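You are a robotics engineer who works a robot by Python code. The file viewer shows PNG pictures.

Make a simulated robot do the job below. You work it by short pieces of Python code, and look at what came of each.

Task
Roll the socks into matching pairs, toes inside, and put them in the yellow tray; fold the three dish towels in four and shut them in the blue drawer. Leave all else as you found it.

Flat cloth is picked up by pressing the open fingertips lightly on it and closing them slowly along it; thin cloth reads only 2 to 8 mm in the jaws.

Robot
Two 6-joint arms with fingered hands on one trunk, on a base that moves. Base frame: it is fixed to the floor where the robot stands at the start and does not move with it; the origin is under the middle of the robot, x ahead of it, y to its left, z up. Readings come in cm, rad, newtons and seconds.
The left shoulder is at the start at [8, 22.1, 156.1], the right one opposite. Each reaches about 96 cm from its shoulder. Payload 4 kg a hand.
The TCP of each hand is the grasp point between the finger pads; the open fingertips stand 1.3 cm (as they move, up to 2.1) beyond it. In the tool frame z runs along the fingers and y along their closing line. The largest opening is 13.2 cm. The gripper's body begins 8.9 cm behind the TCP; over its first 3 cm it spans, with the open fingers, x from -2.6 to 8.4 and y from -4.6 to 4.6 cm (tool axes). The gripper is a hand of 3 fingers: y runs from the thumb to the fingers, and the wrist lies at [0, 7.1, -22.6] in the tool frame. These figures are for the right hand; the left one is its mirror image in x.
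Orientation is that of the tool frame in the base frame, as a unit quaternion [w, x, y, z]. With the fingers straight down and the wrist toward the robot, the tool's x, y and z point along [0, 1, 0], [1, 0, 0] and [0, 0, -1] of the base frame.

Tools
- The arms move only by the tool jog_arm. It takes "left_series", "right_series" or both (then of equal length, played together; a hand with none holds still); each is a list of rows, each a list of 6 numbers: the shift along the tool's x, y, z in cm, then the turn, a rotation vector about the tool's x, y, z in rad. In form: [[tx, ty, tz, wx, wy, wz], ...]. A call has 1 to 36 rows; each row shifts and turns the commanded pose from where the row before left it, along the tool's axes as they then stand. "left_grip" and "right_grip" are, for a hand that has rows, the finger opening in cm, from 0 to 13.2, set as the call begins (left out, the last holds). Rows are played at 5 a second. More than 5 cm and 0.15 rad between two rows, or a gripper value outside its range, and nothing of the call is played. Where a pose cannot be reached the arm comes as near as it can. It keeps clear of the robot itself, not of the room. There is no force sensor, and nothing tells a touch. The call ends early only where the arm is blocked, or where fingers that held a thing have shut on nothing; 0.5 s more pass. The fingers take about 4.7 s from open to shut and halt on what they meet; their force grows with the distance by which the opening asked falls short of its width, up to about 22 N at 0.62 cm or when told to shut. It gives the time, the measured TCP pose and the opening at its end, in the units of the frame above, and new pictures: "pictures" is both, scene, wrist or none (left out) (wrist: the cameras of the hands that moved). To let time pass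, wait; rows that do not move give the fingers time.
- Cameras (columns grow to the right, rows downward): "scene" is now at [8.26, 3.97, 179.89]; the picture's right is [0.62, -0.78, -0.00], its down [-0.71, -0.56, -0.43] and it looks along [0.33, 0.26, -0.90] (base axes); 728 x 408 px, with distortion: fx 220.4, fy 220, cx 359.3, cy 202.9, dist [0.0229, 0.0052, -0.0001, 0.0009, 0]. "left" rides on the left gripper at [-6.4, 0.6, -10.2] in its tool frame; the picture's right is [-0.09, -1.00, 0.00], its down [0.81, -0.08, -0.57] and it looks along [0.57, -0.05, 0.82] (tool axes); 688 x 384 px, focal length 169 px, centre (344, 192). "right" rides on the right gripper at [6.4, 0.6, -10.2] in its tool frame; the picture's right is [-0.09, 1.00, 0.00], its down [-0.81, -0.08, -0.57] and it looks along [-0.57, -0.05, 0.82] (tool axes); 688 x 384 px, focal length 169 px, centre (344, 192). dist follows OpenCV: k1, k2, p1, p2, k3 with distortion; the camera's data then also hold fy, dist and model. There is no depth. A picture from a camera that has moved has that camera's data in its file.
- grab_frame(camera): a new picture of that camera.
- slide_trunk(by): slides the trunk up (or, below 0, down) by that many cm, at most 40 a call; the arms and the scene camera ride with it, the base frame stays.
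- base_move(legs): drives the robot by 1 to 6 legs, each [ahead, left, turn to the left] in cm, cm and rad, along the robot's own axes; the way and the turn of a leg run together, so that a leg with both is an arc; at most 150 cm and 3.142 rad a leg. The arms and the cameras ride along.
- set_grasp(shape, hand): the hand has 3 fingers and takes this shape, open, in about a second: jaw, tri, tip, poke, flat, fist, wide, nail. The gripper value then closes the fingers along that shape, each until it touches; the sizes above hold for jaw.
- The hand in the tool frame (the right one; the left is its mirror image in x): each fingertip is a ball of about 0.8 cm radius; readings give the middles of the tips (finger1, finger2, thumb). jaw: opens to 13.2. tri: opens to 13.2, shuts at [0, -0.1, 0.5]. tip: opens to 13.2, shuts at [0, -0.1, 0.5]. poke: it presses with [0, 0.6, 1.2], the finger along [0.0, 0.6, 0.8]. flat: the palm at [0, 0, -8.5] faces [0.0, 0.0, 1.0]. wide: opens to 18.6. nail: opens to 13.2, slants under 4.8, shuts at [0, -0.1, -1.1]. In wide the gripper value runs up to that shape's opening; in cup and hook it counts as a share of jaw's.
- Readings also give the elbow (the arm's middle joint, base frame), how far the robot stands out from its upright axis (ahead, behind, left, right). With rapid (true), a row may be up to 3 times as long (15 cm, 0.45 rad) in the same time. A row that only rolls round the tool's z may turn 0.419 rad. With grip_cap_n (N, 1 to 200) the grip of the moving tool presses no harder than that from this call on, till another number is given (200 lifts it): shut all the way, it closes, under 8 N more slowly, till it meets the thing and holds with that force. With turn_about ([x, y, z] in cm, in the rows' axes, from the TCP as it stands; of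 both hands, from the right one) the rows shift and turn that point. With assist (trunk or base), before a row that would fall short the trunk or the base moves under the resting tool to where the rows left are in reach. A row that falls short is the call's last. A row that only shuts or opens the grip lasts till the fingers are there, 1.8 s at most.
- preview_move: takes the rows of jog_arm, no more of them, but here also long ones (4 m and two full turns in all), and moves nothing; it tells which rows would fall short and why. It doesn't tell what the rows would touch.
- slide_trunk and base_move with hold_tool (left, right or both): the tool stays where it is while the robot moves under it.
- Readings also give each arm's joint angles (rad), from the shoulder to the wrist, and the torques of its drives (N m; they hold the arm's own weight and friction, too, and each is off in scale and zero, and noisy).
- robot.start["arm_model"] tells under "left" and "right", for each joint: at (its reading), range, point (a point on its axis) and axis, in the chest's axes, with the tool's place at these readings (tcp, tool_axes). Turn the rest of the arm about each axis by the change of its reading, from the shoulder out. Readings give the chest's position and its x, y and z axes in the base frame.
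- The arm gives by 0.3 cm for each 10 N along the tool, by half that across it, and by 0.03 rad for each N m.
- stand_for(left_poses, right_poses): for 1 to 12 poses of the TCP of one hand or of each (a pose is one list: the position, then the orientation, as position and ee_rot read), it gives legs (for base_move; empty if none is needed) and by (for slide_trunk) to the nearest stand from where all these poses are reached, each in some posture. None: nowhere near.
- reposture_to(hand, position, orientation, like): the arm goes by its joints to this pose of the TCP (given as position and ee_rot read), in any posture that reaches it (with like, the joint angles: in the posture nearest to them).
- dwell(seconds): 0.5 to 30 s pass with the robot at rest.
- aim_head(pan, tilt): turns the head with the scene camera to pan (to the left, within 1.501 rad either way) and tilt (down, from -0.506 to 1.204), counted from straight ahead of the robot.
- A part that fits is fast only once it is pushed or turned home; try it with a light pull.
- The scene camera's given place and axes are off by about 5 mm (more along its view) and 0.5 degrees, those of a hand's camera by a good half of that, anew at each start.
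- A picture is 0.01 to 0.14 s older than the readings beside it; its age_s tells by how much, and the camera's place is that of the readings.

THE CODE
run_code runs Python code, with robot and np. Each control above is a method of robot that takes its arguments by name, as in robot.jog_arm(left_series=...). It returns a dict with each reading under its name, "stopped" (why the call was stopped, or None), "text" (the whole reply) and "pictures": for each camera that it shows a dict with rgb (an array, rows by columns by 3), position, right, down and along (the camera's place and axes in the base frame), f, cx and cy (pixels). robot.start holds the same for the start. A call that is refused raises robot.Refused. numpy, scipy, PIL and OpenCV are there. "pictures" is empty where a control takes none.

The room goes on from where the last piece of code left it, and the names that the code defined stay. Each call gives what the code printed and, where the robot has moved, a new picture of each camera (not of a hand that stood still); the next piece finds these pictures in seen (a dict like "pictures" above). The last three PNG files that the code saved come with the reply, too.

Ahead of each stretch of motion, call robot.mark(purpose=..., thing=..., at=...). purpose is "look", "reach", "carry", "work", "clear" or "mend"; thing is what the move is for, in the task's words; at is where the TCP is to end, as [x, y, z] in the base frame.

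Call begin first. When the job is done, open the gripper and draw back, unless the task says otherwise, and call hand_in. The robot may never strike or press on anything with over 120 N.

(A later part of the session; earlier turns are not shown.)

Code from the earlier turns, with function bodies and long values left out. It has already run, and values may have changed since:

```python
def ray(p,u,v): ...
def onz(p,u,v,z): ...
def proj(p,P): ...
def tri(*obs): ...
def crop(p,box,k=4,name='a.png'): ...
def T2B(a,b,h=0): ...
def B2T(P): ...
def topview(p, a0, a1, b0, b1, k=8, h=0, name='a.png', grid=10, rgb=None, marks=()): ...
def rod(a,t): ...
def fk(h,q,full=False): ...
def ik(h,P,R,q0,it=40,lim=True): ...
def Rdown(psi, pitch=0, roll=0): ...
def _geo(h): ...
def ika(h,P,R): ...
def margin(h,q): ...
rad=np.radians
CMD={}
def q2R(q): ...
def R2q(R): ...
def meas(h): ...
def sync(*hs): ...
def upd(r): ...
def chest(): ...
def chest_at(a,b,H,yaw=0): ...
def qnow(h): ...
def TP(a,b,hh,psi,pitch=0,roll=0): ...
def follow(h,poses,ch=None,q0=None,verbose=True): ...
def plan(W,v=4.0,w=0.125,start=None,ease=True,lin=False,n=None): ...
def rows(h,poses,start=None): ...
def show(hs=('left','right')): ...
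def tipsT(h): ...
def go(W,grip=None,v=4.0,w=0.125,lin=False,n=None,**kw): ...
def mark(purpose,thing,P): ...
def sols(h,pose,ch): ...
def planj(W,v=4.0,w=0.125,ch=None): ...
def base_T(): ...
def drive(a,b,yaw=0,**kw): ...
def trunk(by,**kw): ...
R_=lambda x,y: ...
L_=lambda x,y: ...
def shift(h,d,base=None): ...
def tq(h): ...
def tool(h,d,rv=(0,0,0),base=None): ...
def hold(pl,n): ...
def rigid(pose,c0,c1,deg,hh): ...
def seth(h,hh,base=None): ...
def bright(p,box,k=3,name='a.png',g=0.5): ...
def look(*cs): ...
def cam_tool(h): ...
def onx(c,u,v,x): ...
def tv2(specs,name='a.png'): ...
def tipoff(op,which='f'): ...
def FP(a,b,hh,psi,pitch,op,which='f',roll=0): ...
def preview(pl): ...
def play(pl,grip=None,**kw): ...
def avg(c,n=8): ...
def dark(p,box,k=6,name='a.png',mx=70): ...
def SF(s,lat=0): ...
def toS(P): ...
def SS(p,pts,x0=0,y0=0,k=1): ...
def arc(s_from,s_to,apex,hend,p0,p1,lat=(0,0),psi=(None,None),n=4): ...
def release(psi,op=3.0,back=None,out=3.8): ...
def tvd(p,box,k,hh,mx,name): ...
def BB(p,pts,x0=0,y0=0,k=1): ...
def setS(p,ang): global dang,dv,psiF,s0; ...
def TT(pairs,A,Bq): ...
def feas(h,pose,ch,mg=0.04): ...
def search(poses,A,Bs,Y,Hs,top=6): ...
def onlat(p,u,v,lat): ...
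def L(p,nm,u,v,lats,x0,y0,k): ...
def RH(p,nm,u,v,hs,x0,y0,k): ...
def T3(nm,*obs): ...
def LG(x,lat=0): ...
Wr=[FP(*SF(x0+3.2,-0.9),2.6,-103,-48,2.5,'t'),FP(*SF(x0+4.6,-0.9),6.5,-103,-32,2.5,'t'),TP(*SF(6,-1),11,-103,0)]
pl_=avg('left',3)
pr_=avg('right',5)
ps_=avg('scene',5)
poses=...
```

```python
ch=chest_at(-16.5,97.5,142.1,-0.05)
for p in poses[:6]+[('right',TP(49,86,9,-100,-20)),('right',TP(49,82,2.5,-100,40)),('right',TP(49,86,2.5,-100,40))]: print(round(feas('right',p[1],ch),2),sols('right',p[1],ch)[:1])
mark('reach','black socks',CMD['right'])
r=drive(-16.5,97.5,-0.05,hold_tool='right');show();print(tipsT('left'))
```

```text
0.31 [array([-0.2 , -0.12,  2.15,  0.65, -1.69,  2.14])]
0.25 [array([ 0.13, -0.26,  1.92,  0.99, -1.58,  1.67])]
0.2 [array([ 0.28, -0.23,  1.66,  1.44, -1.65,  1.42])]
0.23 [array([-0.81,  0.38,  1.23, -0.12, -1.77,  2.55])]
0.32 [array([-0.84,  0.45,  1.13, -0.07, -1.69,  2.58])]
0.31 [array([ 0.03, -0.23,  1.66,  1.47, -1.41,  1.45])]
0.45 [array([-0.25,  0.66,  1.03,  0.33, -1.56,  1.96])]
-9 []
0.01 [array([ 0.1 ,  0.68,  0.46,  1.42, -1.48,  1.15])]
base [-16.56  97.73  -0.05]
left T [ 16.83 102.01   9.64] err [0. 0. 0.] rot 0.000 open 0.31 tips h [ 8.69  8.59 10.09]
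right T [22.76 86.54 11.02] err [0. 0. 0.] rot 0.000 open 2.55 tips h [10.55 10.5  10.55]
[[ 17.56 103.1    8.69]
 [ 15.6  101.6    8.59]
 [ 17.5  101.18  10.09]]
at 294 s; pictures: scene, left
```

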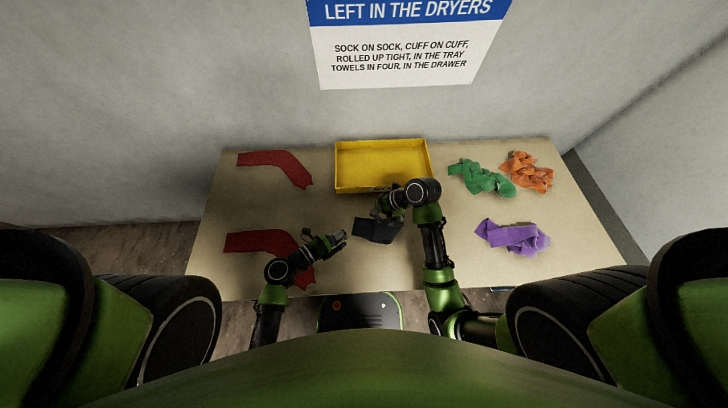

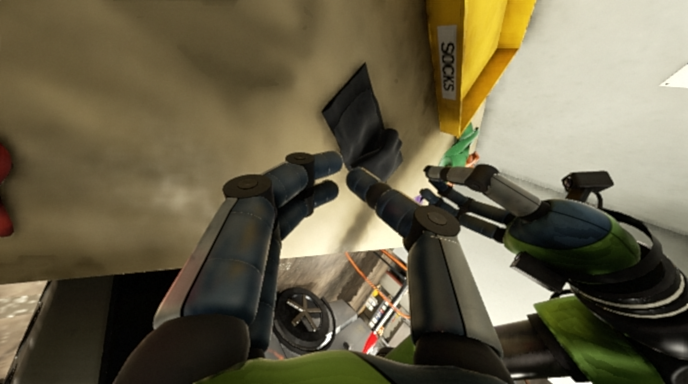

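```python
Wl=[TP(24,104,10.5,124,38),TP(31,110,12,114,28),TP(34,120,14,102,18)]
Wr=[FP(*SF(3.5,0.2),8.5,-103,6,6.6,'f'),FP(*SF(-1.3,0.2),4.5,-103,14,6.6,'f'),FP(*SF(-1.2,0.2),0.55,-103,20,6.6,'f')]
Wr[0]=TP(*SF(4,-0.3),9,-103,6)
pl=plan({'left':Wl,'right':Wr},v=[3,3,2.4]);print(preview(pl));follow('left',pl['left'])
mark('reach','black socks',Wr[-1])
r=play(pl,grip={'right':6.6})
print([np.r_[toS(T2B(*t)),t[2]].round(1) for t in tipsT('right')])
pr_=avg('right',5)
dark(pr_,(200,50,480,290),4,'b.png',80)
```

```text
True
left n 12 margins [1.47 0.49 0.39 1.44 0.11 1.07] maxstep 0.13 end [ 0.4   0.13  1.86  1.09 -1.9   1.86] min|q6| 0.87
left T [ 34.08 120.04  13.95] err [ 0.08  0.03 -0.05] rot 0.004 open 0.31 tips h [13.25 13.16 13.92]
right T [21.03 83.58  2.35] err [ 0.08  0.13 -0.08] rot 0.005 open 6.55 tips h [0.55 0.55 3.38]
[array([-1. , -1.1,  0.5]), array([-1.1,  1.4,  0.6]), array([6.6, 0.1, 3.4])]
at 298 s; pictures: scene, right, left, b.png
```

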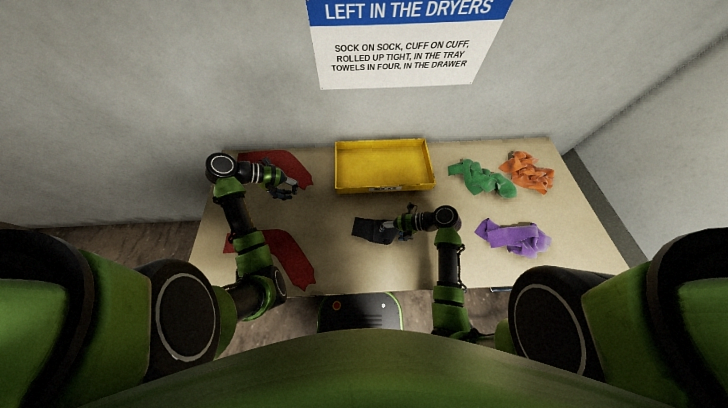

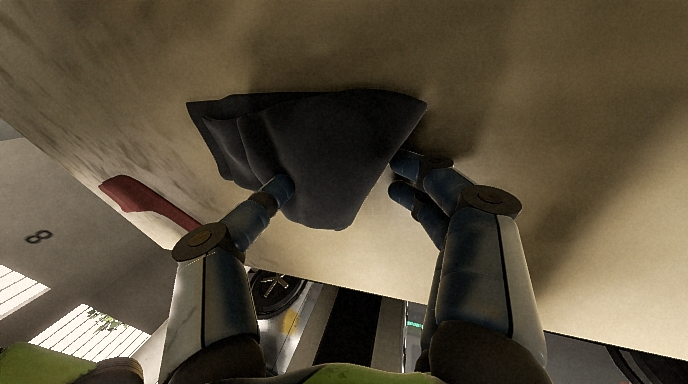

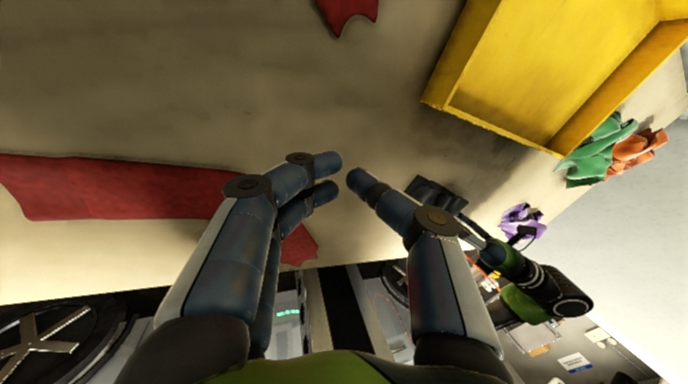

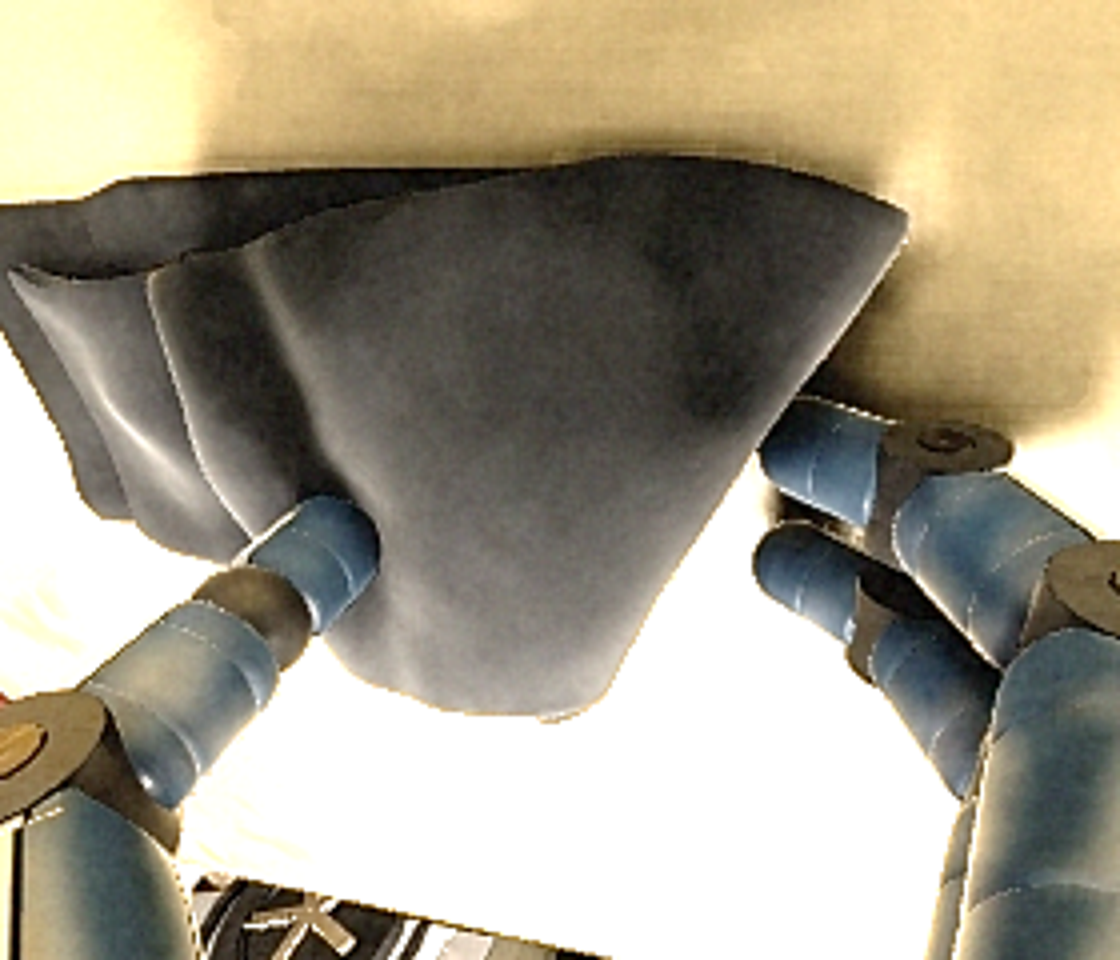

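```python
def scoop(xt0,xt1,ht0,ht1,op0,lat,psi,opend=0.8,hf=0.58,pmax=45,frame=None,hand='right'):
    fr=frame or SF
    N=int(np.ceil((op0-opend)/0.56));out=[]
    for k in range(1,N+1):
        op=max(opend,op0-0.56*k);t=k/N;ht=ht0+(ht1-ht0)*t
        pit=min(pmax,np.degrees(np.arcsin(min(1,(ht-hf)/(op+1.66)))))
        sep=(op+1.66)*np.cos(rad(pit))
        out.append(FP(*fr(xt0+(xt1-xt0)*t-sep,lat),hf,psi,pit,op))
    return out
sc=scoop(6.6,6.7,3.35,2.35,6.6,0.2,-103)
mark('work','black socks',sc[-1])
r=play(hold({'right':sc},3),grip={'right':0},grip_cap_n=14)
print([np.r_[toS(T2B(*t)),t[2]].round(1) for t in tipsT('right')])
pr_=avg('right',5);ps_=avg('scene',5)
dark(pr_,(200,50,480,290),4,'b.png',80);tvd(ps_,(5,40,62,108),20,0,130,'c.png')
```

```text
right T [21.66 86.51  1.66] err [ 0.05  0.17 -0.12] rot 0.003 open 0.42 tips h [0.84 0.8  2.67]
[array([ 5.6, -1. ,  0.8]), array([5.7, 1.4, 0.8]), array([7.3, 0.2, 2.7])]
at 302 s; pictures: scene, right, b.png, c.png
```

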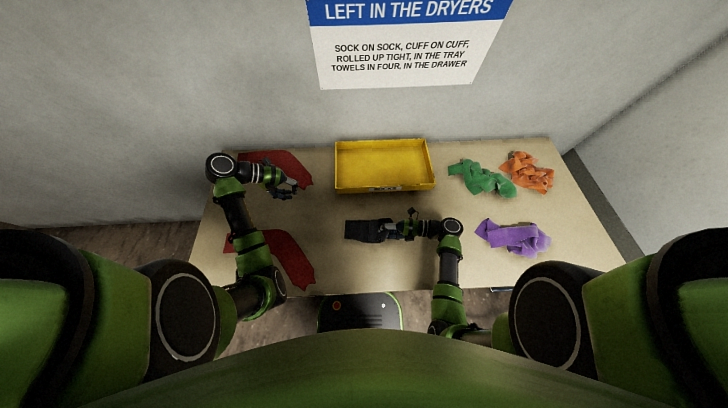

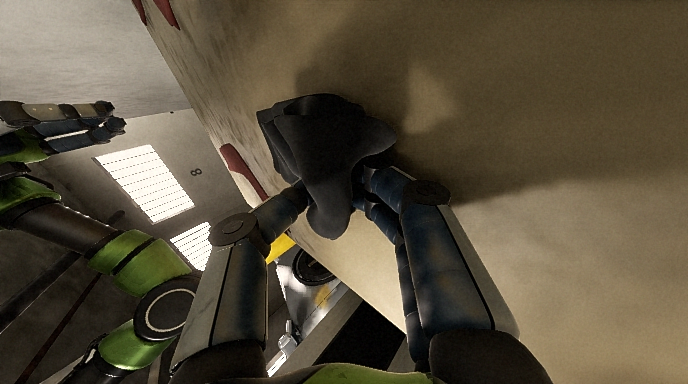

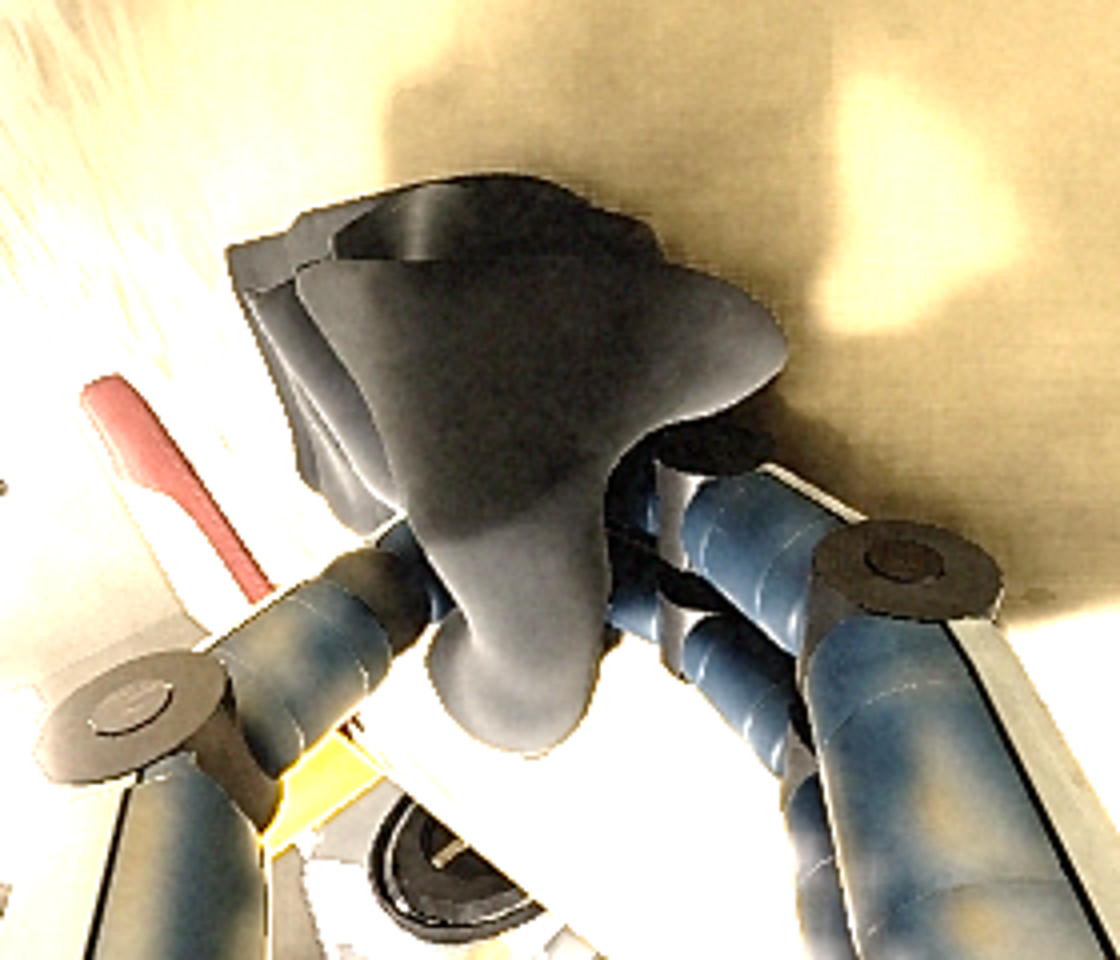

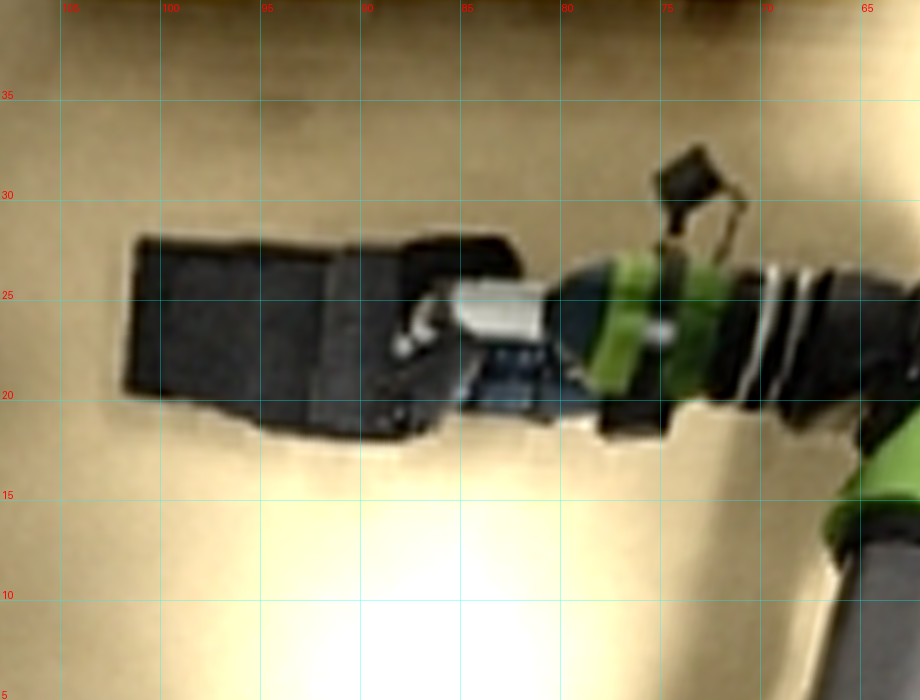

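```python
setS((21.7,86.5),83)
W=[TP(*SF(0.6,0),4.0,-102,28),TP(*SF(2.6,0),6.3,-101,4),TP(*SF(5.8,0),7.2,-99,-20),TP(*SF(9.0,0),6.4,-98,-40),TP(*SF(11.0,0),5.3,-97,-50)]
mark('work','black socks',W[-1])
r=go({'right':W},v=1.3,w=0.12)
pl_=avg('left',5);pr_=avg('right',5);ps_=avg('scene',5)
dark(pl_,(380,140,500,260),7,'a.png',90);dark(pr_,(200,50,480,290),4,'b.png',80);tvd(ps_,(5,40,72,118),20,0,130,'c.png')
```

```text
right T [23.13 97.62  5.15] err [ 0.11  0.19 -0.15] rot 0.005 open 0.31 tips h [5.3  5.29 3.75]
at 306 s; pictures: scene, right, a.png, b.png, c.png
```

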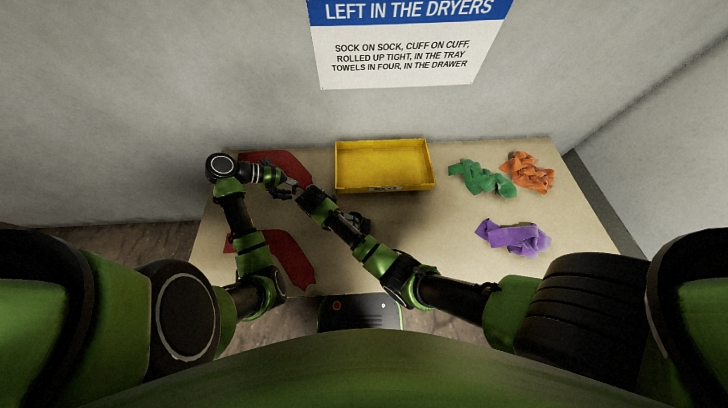

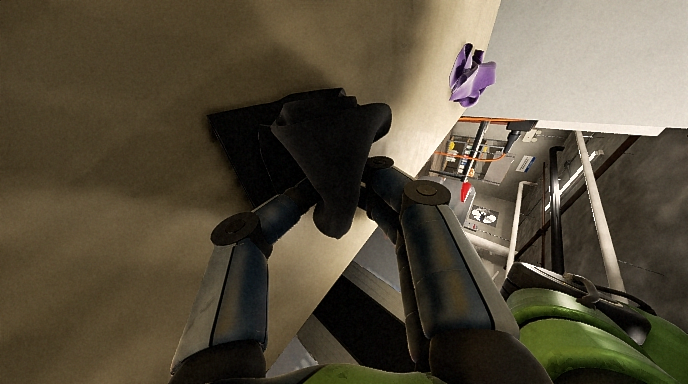

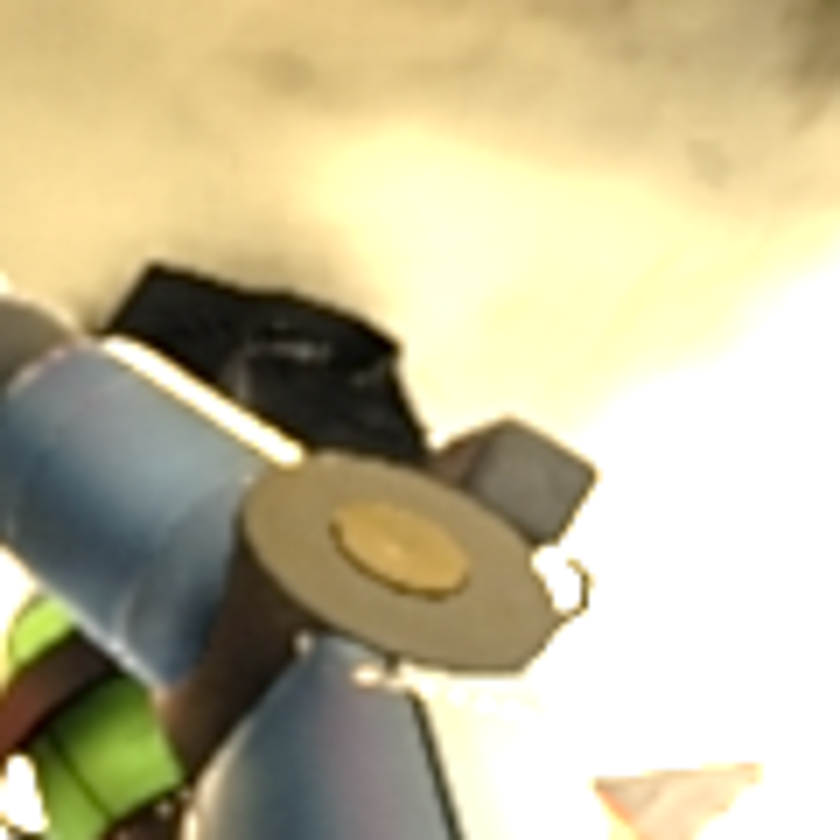

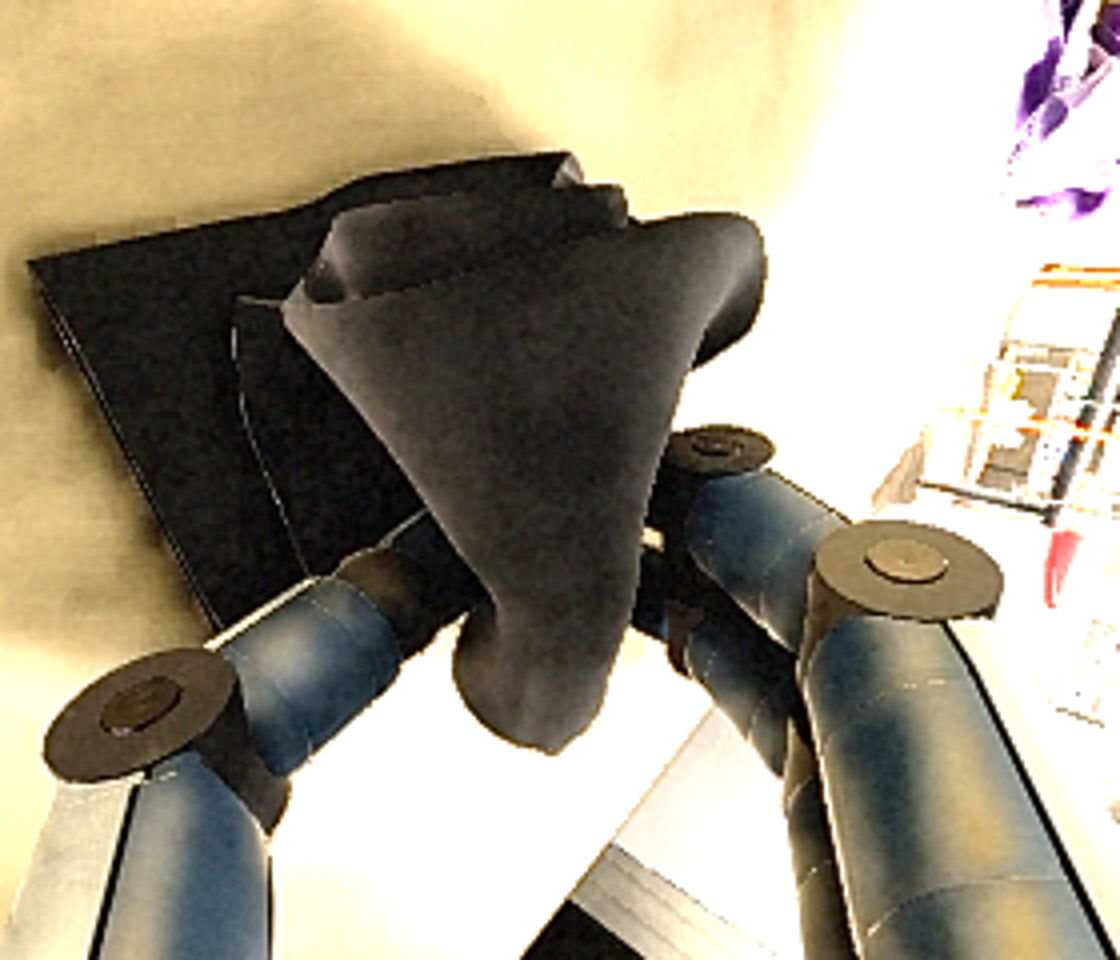

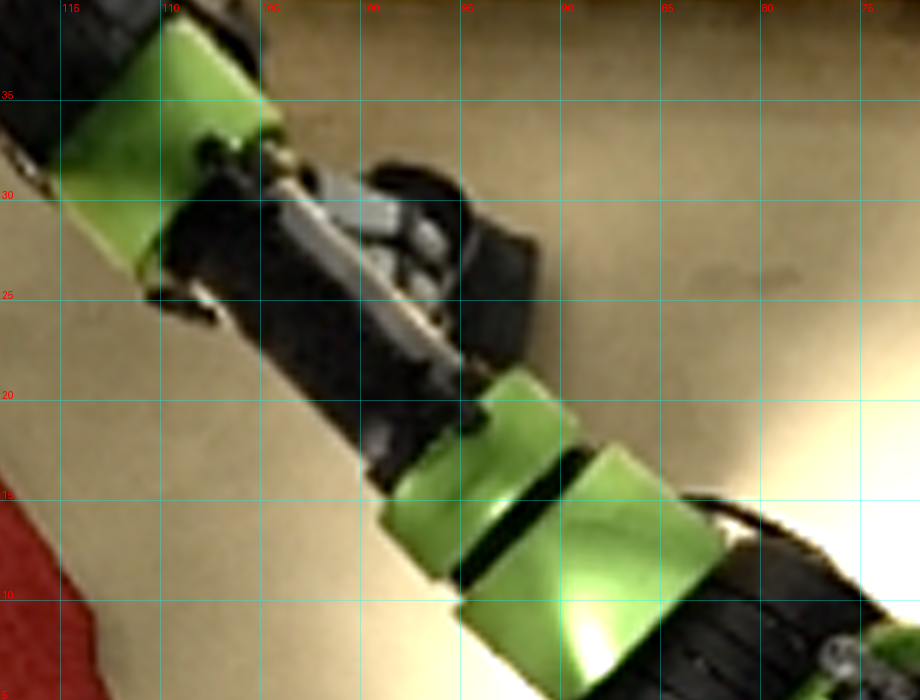

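```python
for nm,u,v in [('cuff out',28,262),('cuff',215,625),('cuff2 out',237,298),('rear loop',570,153)]:
    RH(pr_,nm,u,v,(0,0.6,1.5,3),200,50,4)
for nm,u,v in [('F2 far',283,305),('core',335,220),('core2',620,190),('ear',755,225),('ear2',745,335)]:
    L(pr_,nm,u,v,(-3.5,-4.3,-5),200,50,4)
print(toS(pr_['position']),B2T(pr_['position']))
P,R=CMD['right'];print('wrist',B2T(P+R@np.array([0,7.1,-22.6])),tipsT('left'),B2T(pl_['position']))
```

```text
cuff out [array([15.9, -5.3,  0. ]), array([16. , -5.3,  0.6]), array([16.2, -5.4,  1.5]), array([16.6, -5.6,  3. ])]
cuff [array([15.9,  1.1,  0. ]), array([16. ,  0.8,  0.6]), array([16.2,  0.2,  1.5]), array([16.6, -0.8,  3. ])]
cuff2 out [array([13.3, -4.2,  0. ]), array([13.6, -4.3,  0.6]), array([14. , -4.5,  1.5]), array([14.6, -4.8,  3. ])]
rear loop [array([ 4.5, -5.3,  0. ]), array([ 5.2, -5.4,  0.6]), array([ 6.3, -5.5,  1.5]), array([ 8. , -5.6,  3. ])]
F2 far [array([11.7, -3.5, -1.8]), array([13.5, -4.3,  1.9]), array([15.1, -5. ,  5.1])]
core [array([  3.8,  -3.5, -11.9]), array([ 7.7, -4.3, -5.6]), array([11.1, -5. , -0. ])]
core2 [array([-3.1, -3.5, -4.4]), array([ 2.6, -4.3, -0. ]), array([ 7.6, -5. ,  3.8])]
ear [array([ 2.2, -3.5,  3.6]), array([ 6.5, -4.3,  5.9]), array([10.3, -5. ,  7.8])]
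ear2 [array([ 9.8, -3.5,  7.5]), array([12.1, -4.3,  8.7]), array([14.1, -5. ,  9.8])]
[18.61 -6.54] [ 30.46 104.18  12.15]
wrist [ 24.59 110.07  25.27] [[ 35.13 121.14  13.22]
 [ 32.71 120.67  13.13]
 [ 34.35 119.    13.89]] [ 39.58 125.    23.38]
at 306 s; pictures: none, as the robot has not moved
```

```python
print([np.r_[toS(T2B(*t)),t[2]].round(1) for t in tipsT('right')])
mark('work','black socks',FP(*SF(14.5,0),4.9,-97,-30,3.5))
go({'right':[TP(*SF(12.2,0),4.7,-97,-52)]},n=2,quiet=True)
W=[FP(*SF(12.6,0),5.0,-97,-45,2.0),FP(*SF(13.6,0),4.9,-97,-35,3.5),FP(*SF(15.0,0),4.8,-97,-28,3.5)]
r=play(plan({'right':W},n=10,ease=False),grip={'right':3.5})
print([np.r_[toS(T2B(*t)),t[2]].round(1) for t in tipsT('right')])
pl_=avg('left',5);pr_=avg('right',5);ps_=avg('scene',5)
dark(pl_,(380,140,500,260),7,'a.png',90);dark(pr_,(200,50,480,290),4,'b.png',80);tvd(ps_,(5,40,72,118),20,0,130,'c.png')
```

```text
[array([10.1, -1.3,  5.3]), array([10.1,  1.1,  5.3]), array([12. , -0. ,  3.7])]
right T [ 23.94 104.01   3.99] err [ 0.13  0.15 -0.08] rot 0.007 open 3.48 tips h [4.75 4.78 2.4 ]
[array([15.3, -1.3,  4.8]), array([15.2,  1.2,  4.8]), array([19.8, -0.1,  2.4])]
at 310 s; pictures: scene, right, a.png, b.png, c.png
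```

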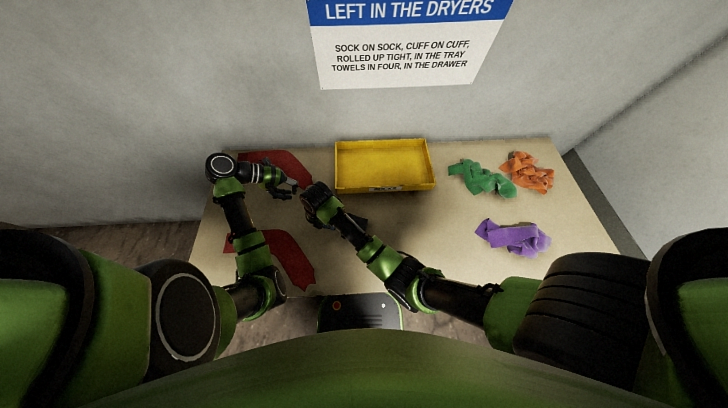

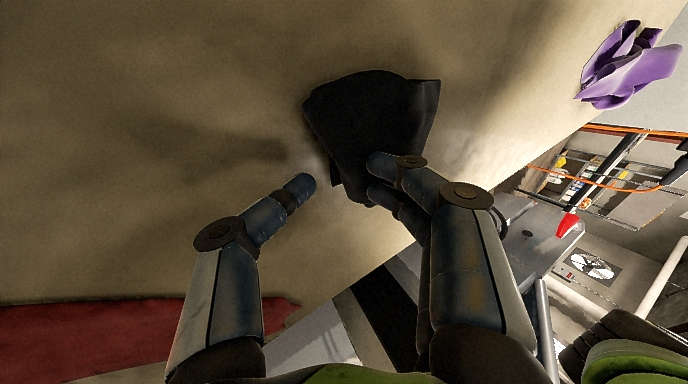

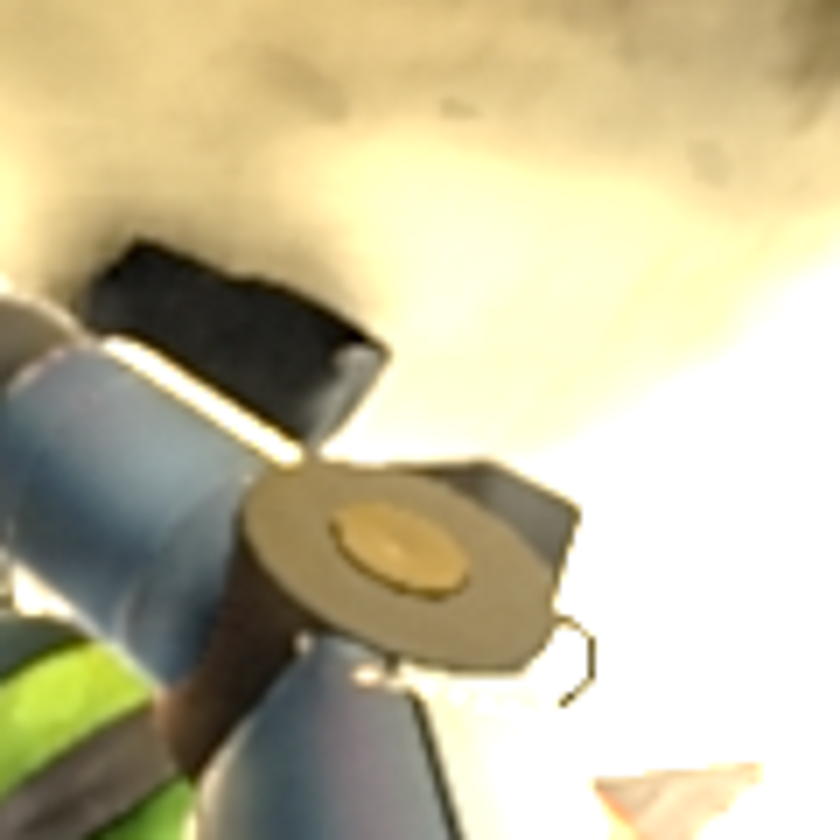

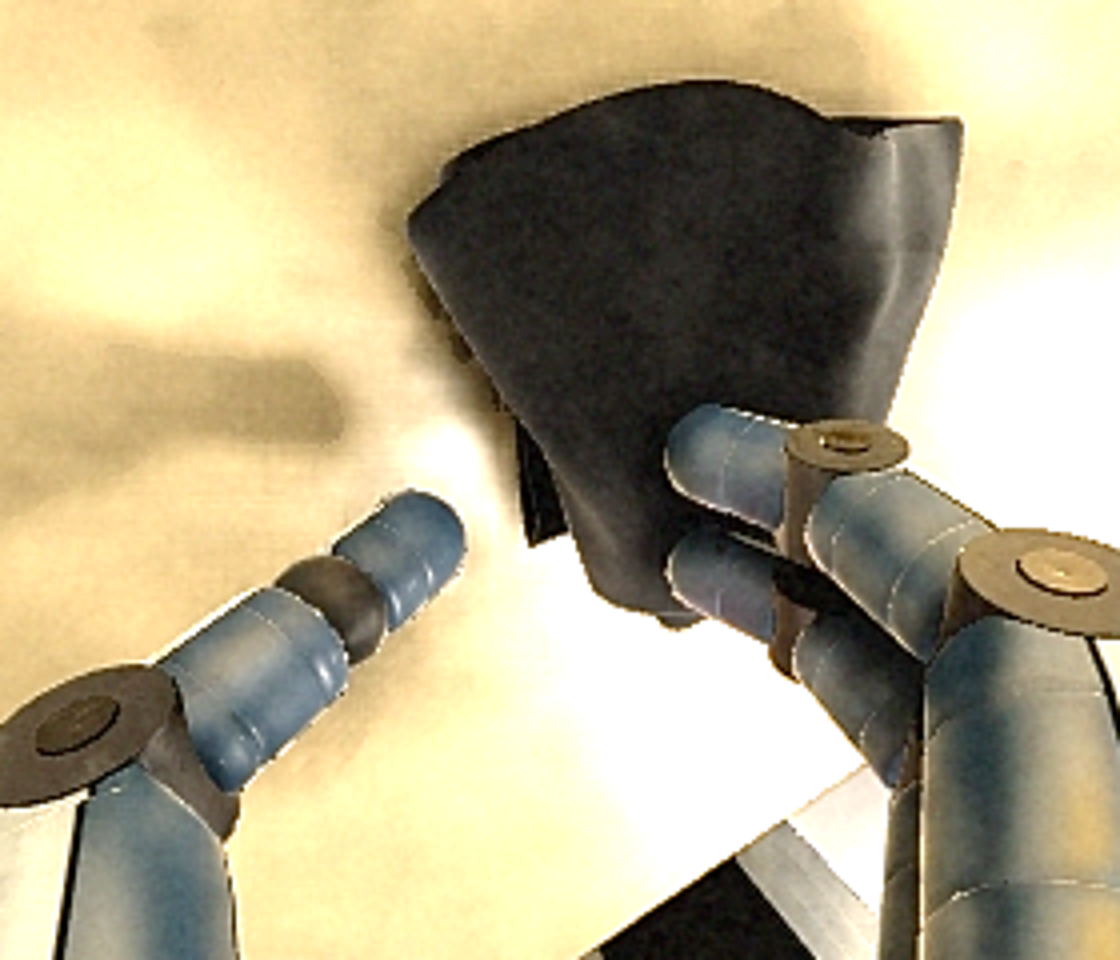

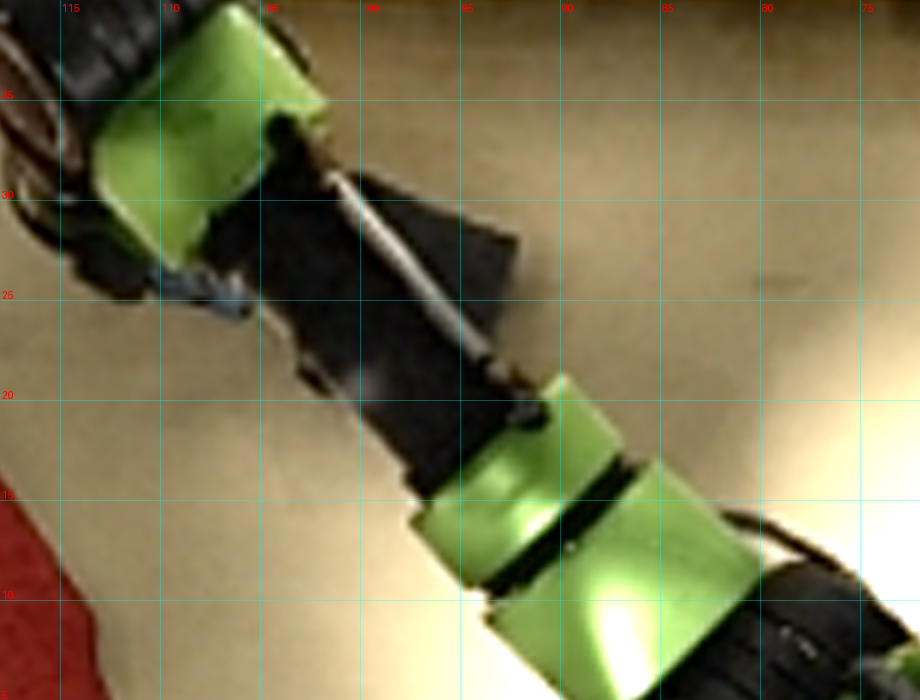

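```python
W=[FP(*SF(15.0,0),7.0,-97,-22,3.5),TP(*SF(12,0),10.5,-97,5)]
mark('reach','black socks',W[-1])
r=go({'right':W},grip={'right':6},v=2.2)
pl_=avg('left',5);pr_=avg('right',5);ps_=avg('scene',5)
dark(pl_,(380,140,500,260),7,'a.png',90);dark(pr_,(220,50,460,250),4,'b.png',80);tvd(ps_,(5,40,72,118),20,0,130,'c.png')
```

```text
right T [23.25 98.58 10.45] err [ 0.11  0.15 -0.05] rot 0.004 open 5.98 tips h [ 9.61  9.67 10.35]
at 312 s; pictures: scene, right, a.png, b.png, c.png
```

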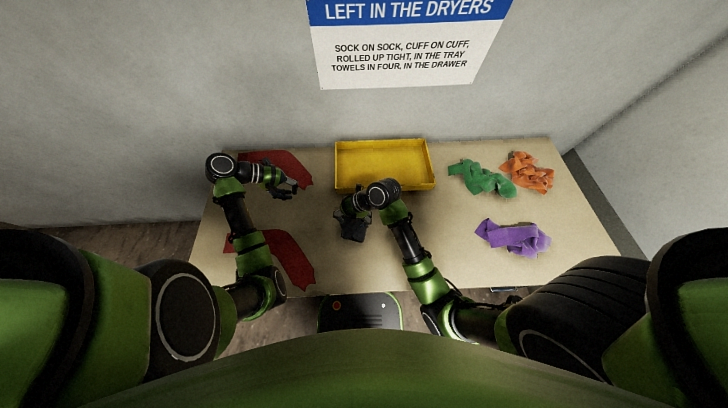

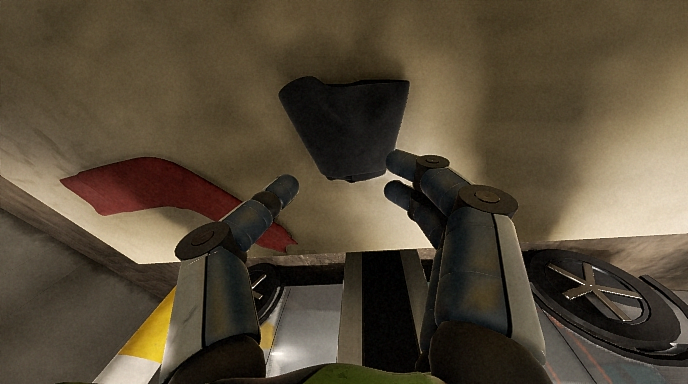

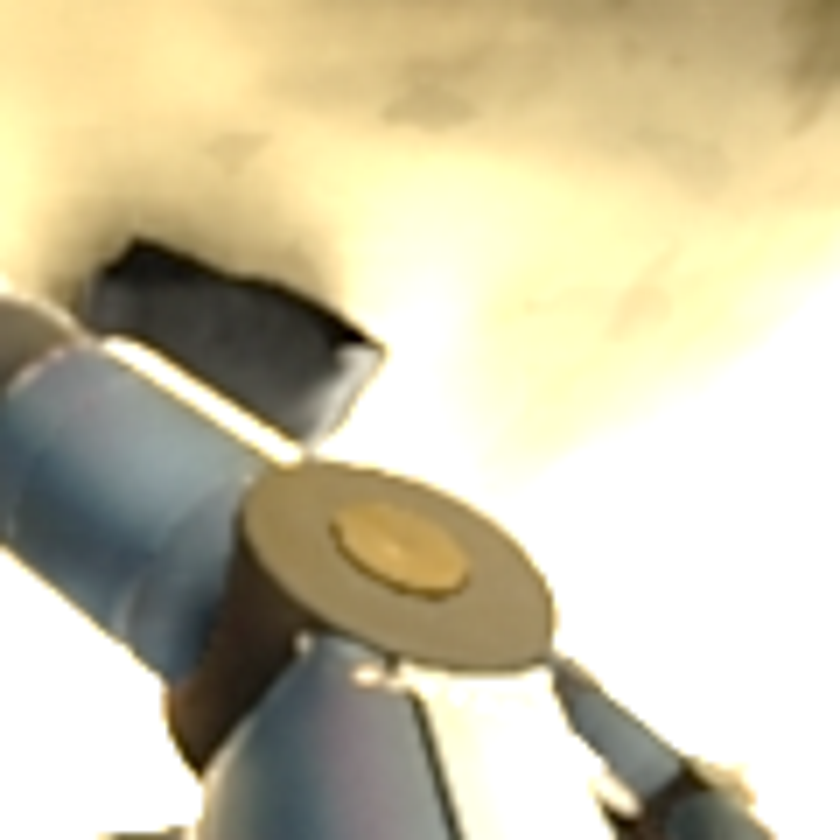

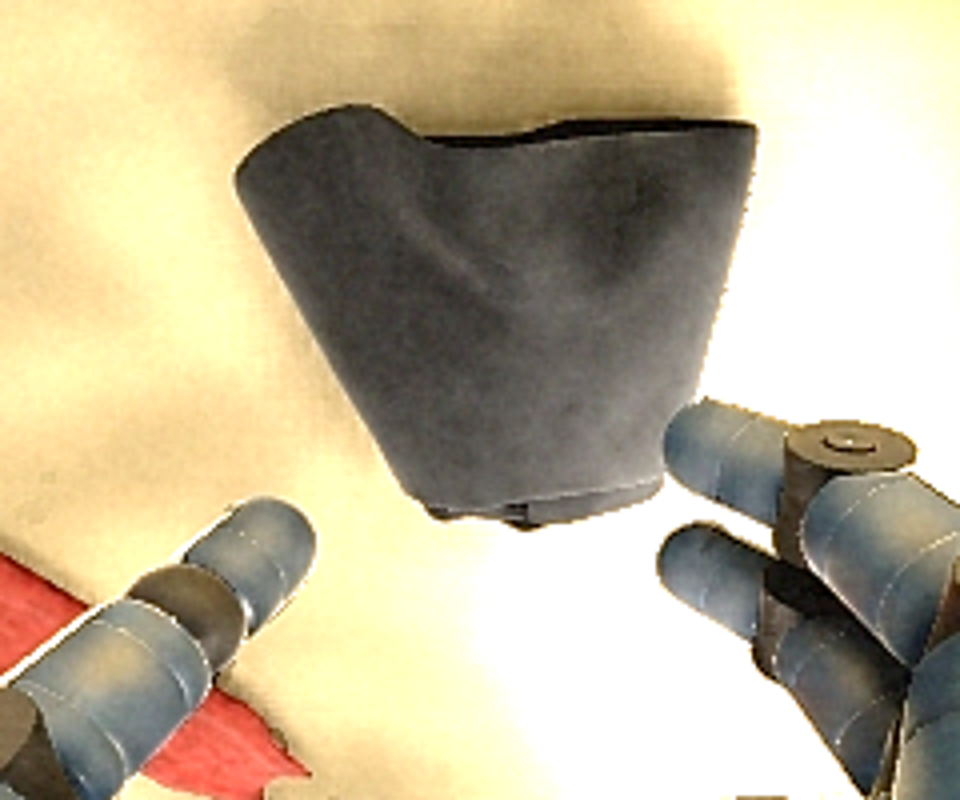

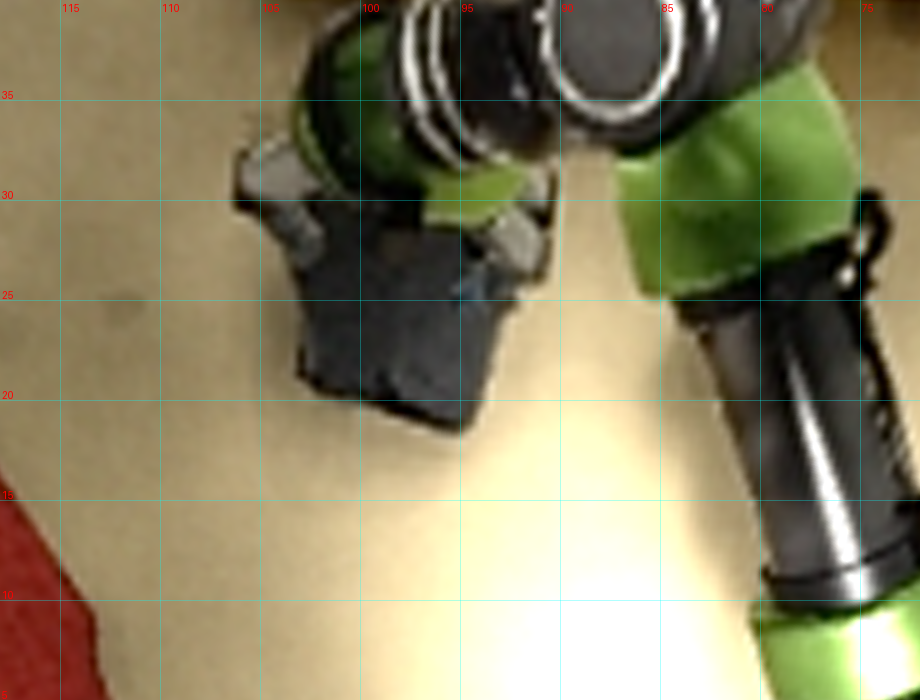

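```python
for nm,u,v in [('ear',237,178),('ear top',350,105),('rear far',755,127),('rear near',662,490),('front near',410,495),('mid front',330,370),('mid rear',715,310),('far edge',480,140)]:
    RH(pr_,nm,u,v,(0,1.5,3,4.5),220,50,4)
crop(ps_,(325,130,445,200),9,'a.png')
topview(ps_,36,70,58,112,18,h=0,name='b.png',grid=5);topview(pl_,36,70,58,112,18,h=0,name='c.png',grid=5)
```

```text
ear [array([19.8, -5.3,  0. ]), array([19.1, -5.4,  1.5]), array([18.4, -5.5,  3. ]), array([17.8, -5.5,  4.5])]
ear top [array([16.3, -6.6,  0. ]), array([15.9, -6.6,  1.5]), array([15.4, -6.6,  3. ]), array([15. , -6.6,  4.5])]
rear far [array([ 6.1, -5.2,  0. ]), array([ 6.5, -5.3,  1.5]), array([ 6.8, -5.4,  3. ]), array([ 7.1, -5.5,  4.5])]
rear near [array([8., 5., 0.]), array([8.2, 4.1, 1.5]), array([8.4, 3.3, 3. ]), array([8.6, 2.5, 4.5])]
front near [array([16.7,  4.8,  0. ]), array([16.2,  3.9,  1.5]), array([15.8,  3.1,  3. ]), array([15.3,  2.3,  4.5])]
mid front [array([18.5,  0.2,  0. ]), array([17.9, -0.3,  1.5]), array([17.3, -0.8,  3. ]), array([16.8, -1.3,  4.5])]
mid rear [array([ 6.7, -0.8,  0. ]), array([ 7. , -1.2,  1.5]), array([ 7.3, -1.6,  3. ]), array([ 7.6, -2.1,  4.5])]
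far edge [array([13. , -5.5,  0. ]), array([12.8, -5.6,  1.5]), array([12.7, -5.7,  3. ]), array([12.5, -5.7,  4.5])]
at 312 s; pictures: a.png, b.png, c.png
```

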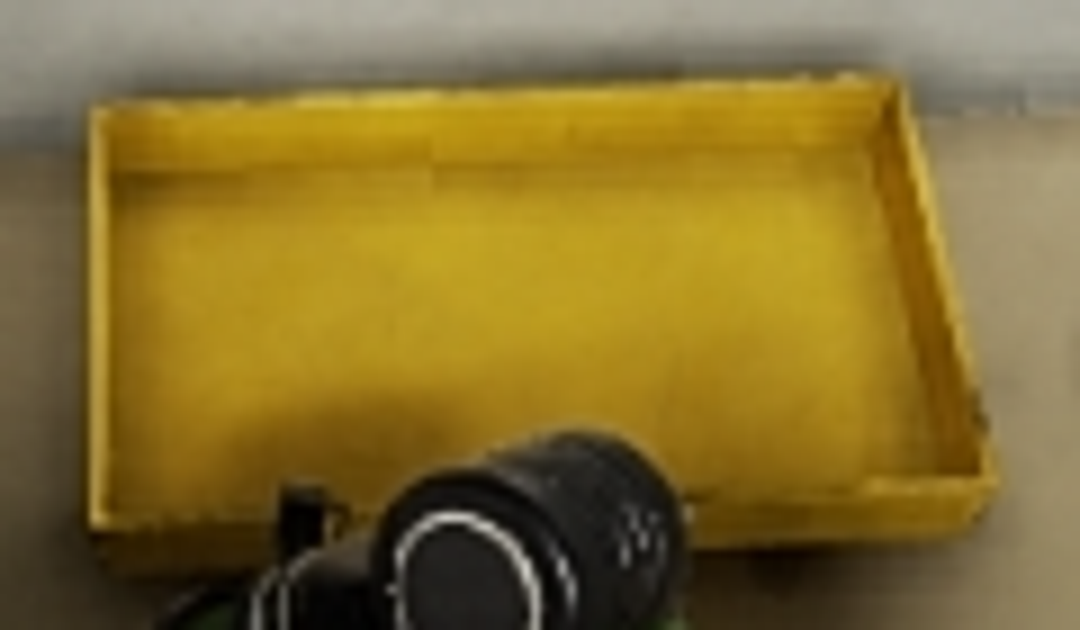

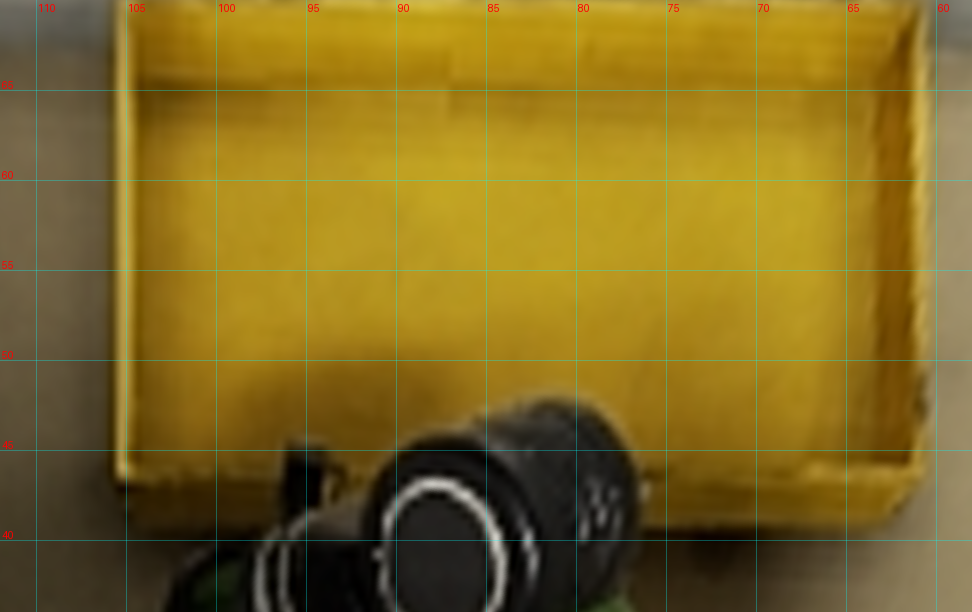

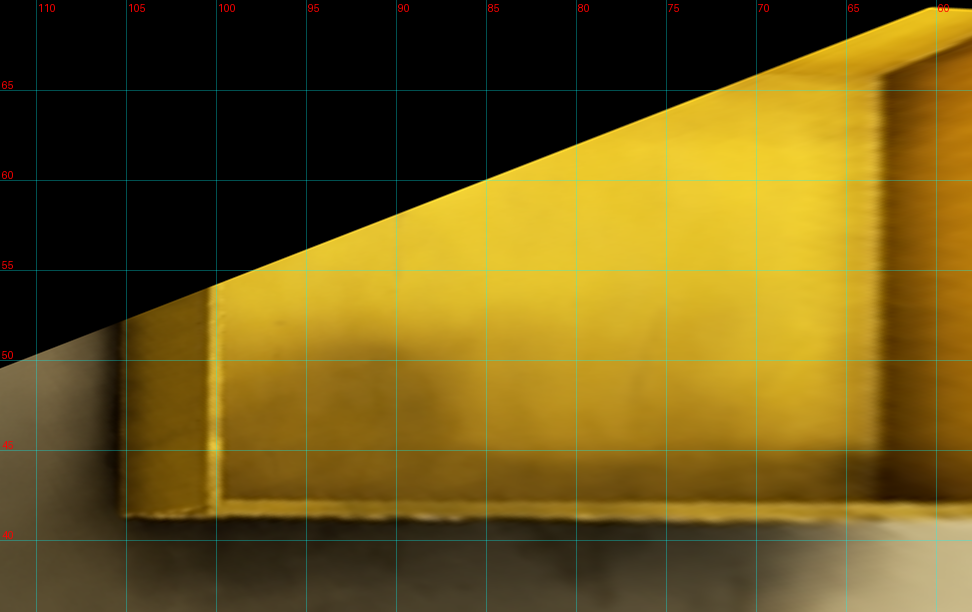

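```python
for p in [TP(48,96,2.6,-97,38),TP(48,96,2.6,-97,25),TP(48,98,8,-97,30),TP(48,99,3,-97,0),TP(49,96,2.6,-105,25)]: print(round(feas('right',p,chest()),2),sols('right',p,chest())[:1])
W=[FP(*SF(5.4,-0.6),5.0,-97,17,6),FP(*SF(5.0,-0.6),0.55,-97,24,6)]
mark('reach','black socks',W[-1])
r=go({'right':W},v=[2.5,1.6])
print([np.r_[toS(T2B(*t)),t[2]].round(1) for t in tipsT('right')])
pr_=avg('right',5)
dark(pr_,(200,50,480,290),4,'b.png',80)
```

```text
0.18 [array([-0.08,  0.6 ,  0.63,  1.42, -1.36,  1.26])]
0.39 [array([-0.14,  0.56,  0.84,  1.17, -1.31,  1.49])]
0.57 [array([-0.15,  0.52,  1.02,  1.22, -1.35,  1.61])]
0.4 [array([-0.34,  0.64,  0.85,  0.67, -1.25,  1.84])]
0.46 [array([-0.15,  0.51,  0.91,  1.16, -1.18,  1.59])]
right T [23.4  94.71  2.53] err [ 0.11  0.09 -0.03] rot 0.003 open 5.98 tips h [0.5  0.6  3.71]
[array([ 5. , -1.9,  0.5]), array([5.1, 0.5, 0.6]), array([12.1, -0.6,  3.7])]
at 315 s; pictures: scene, right, b.png
```

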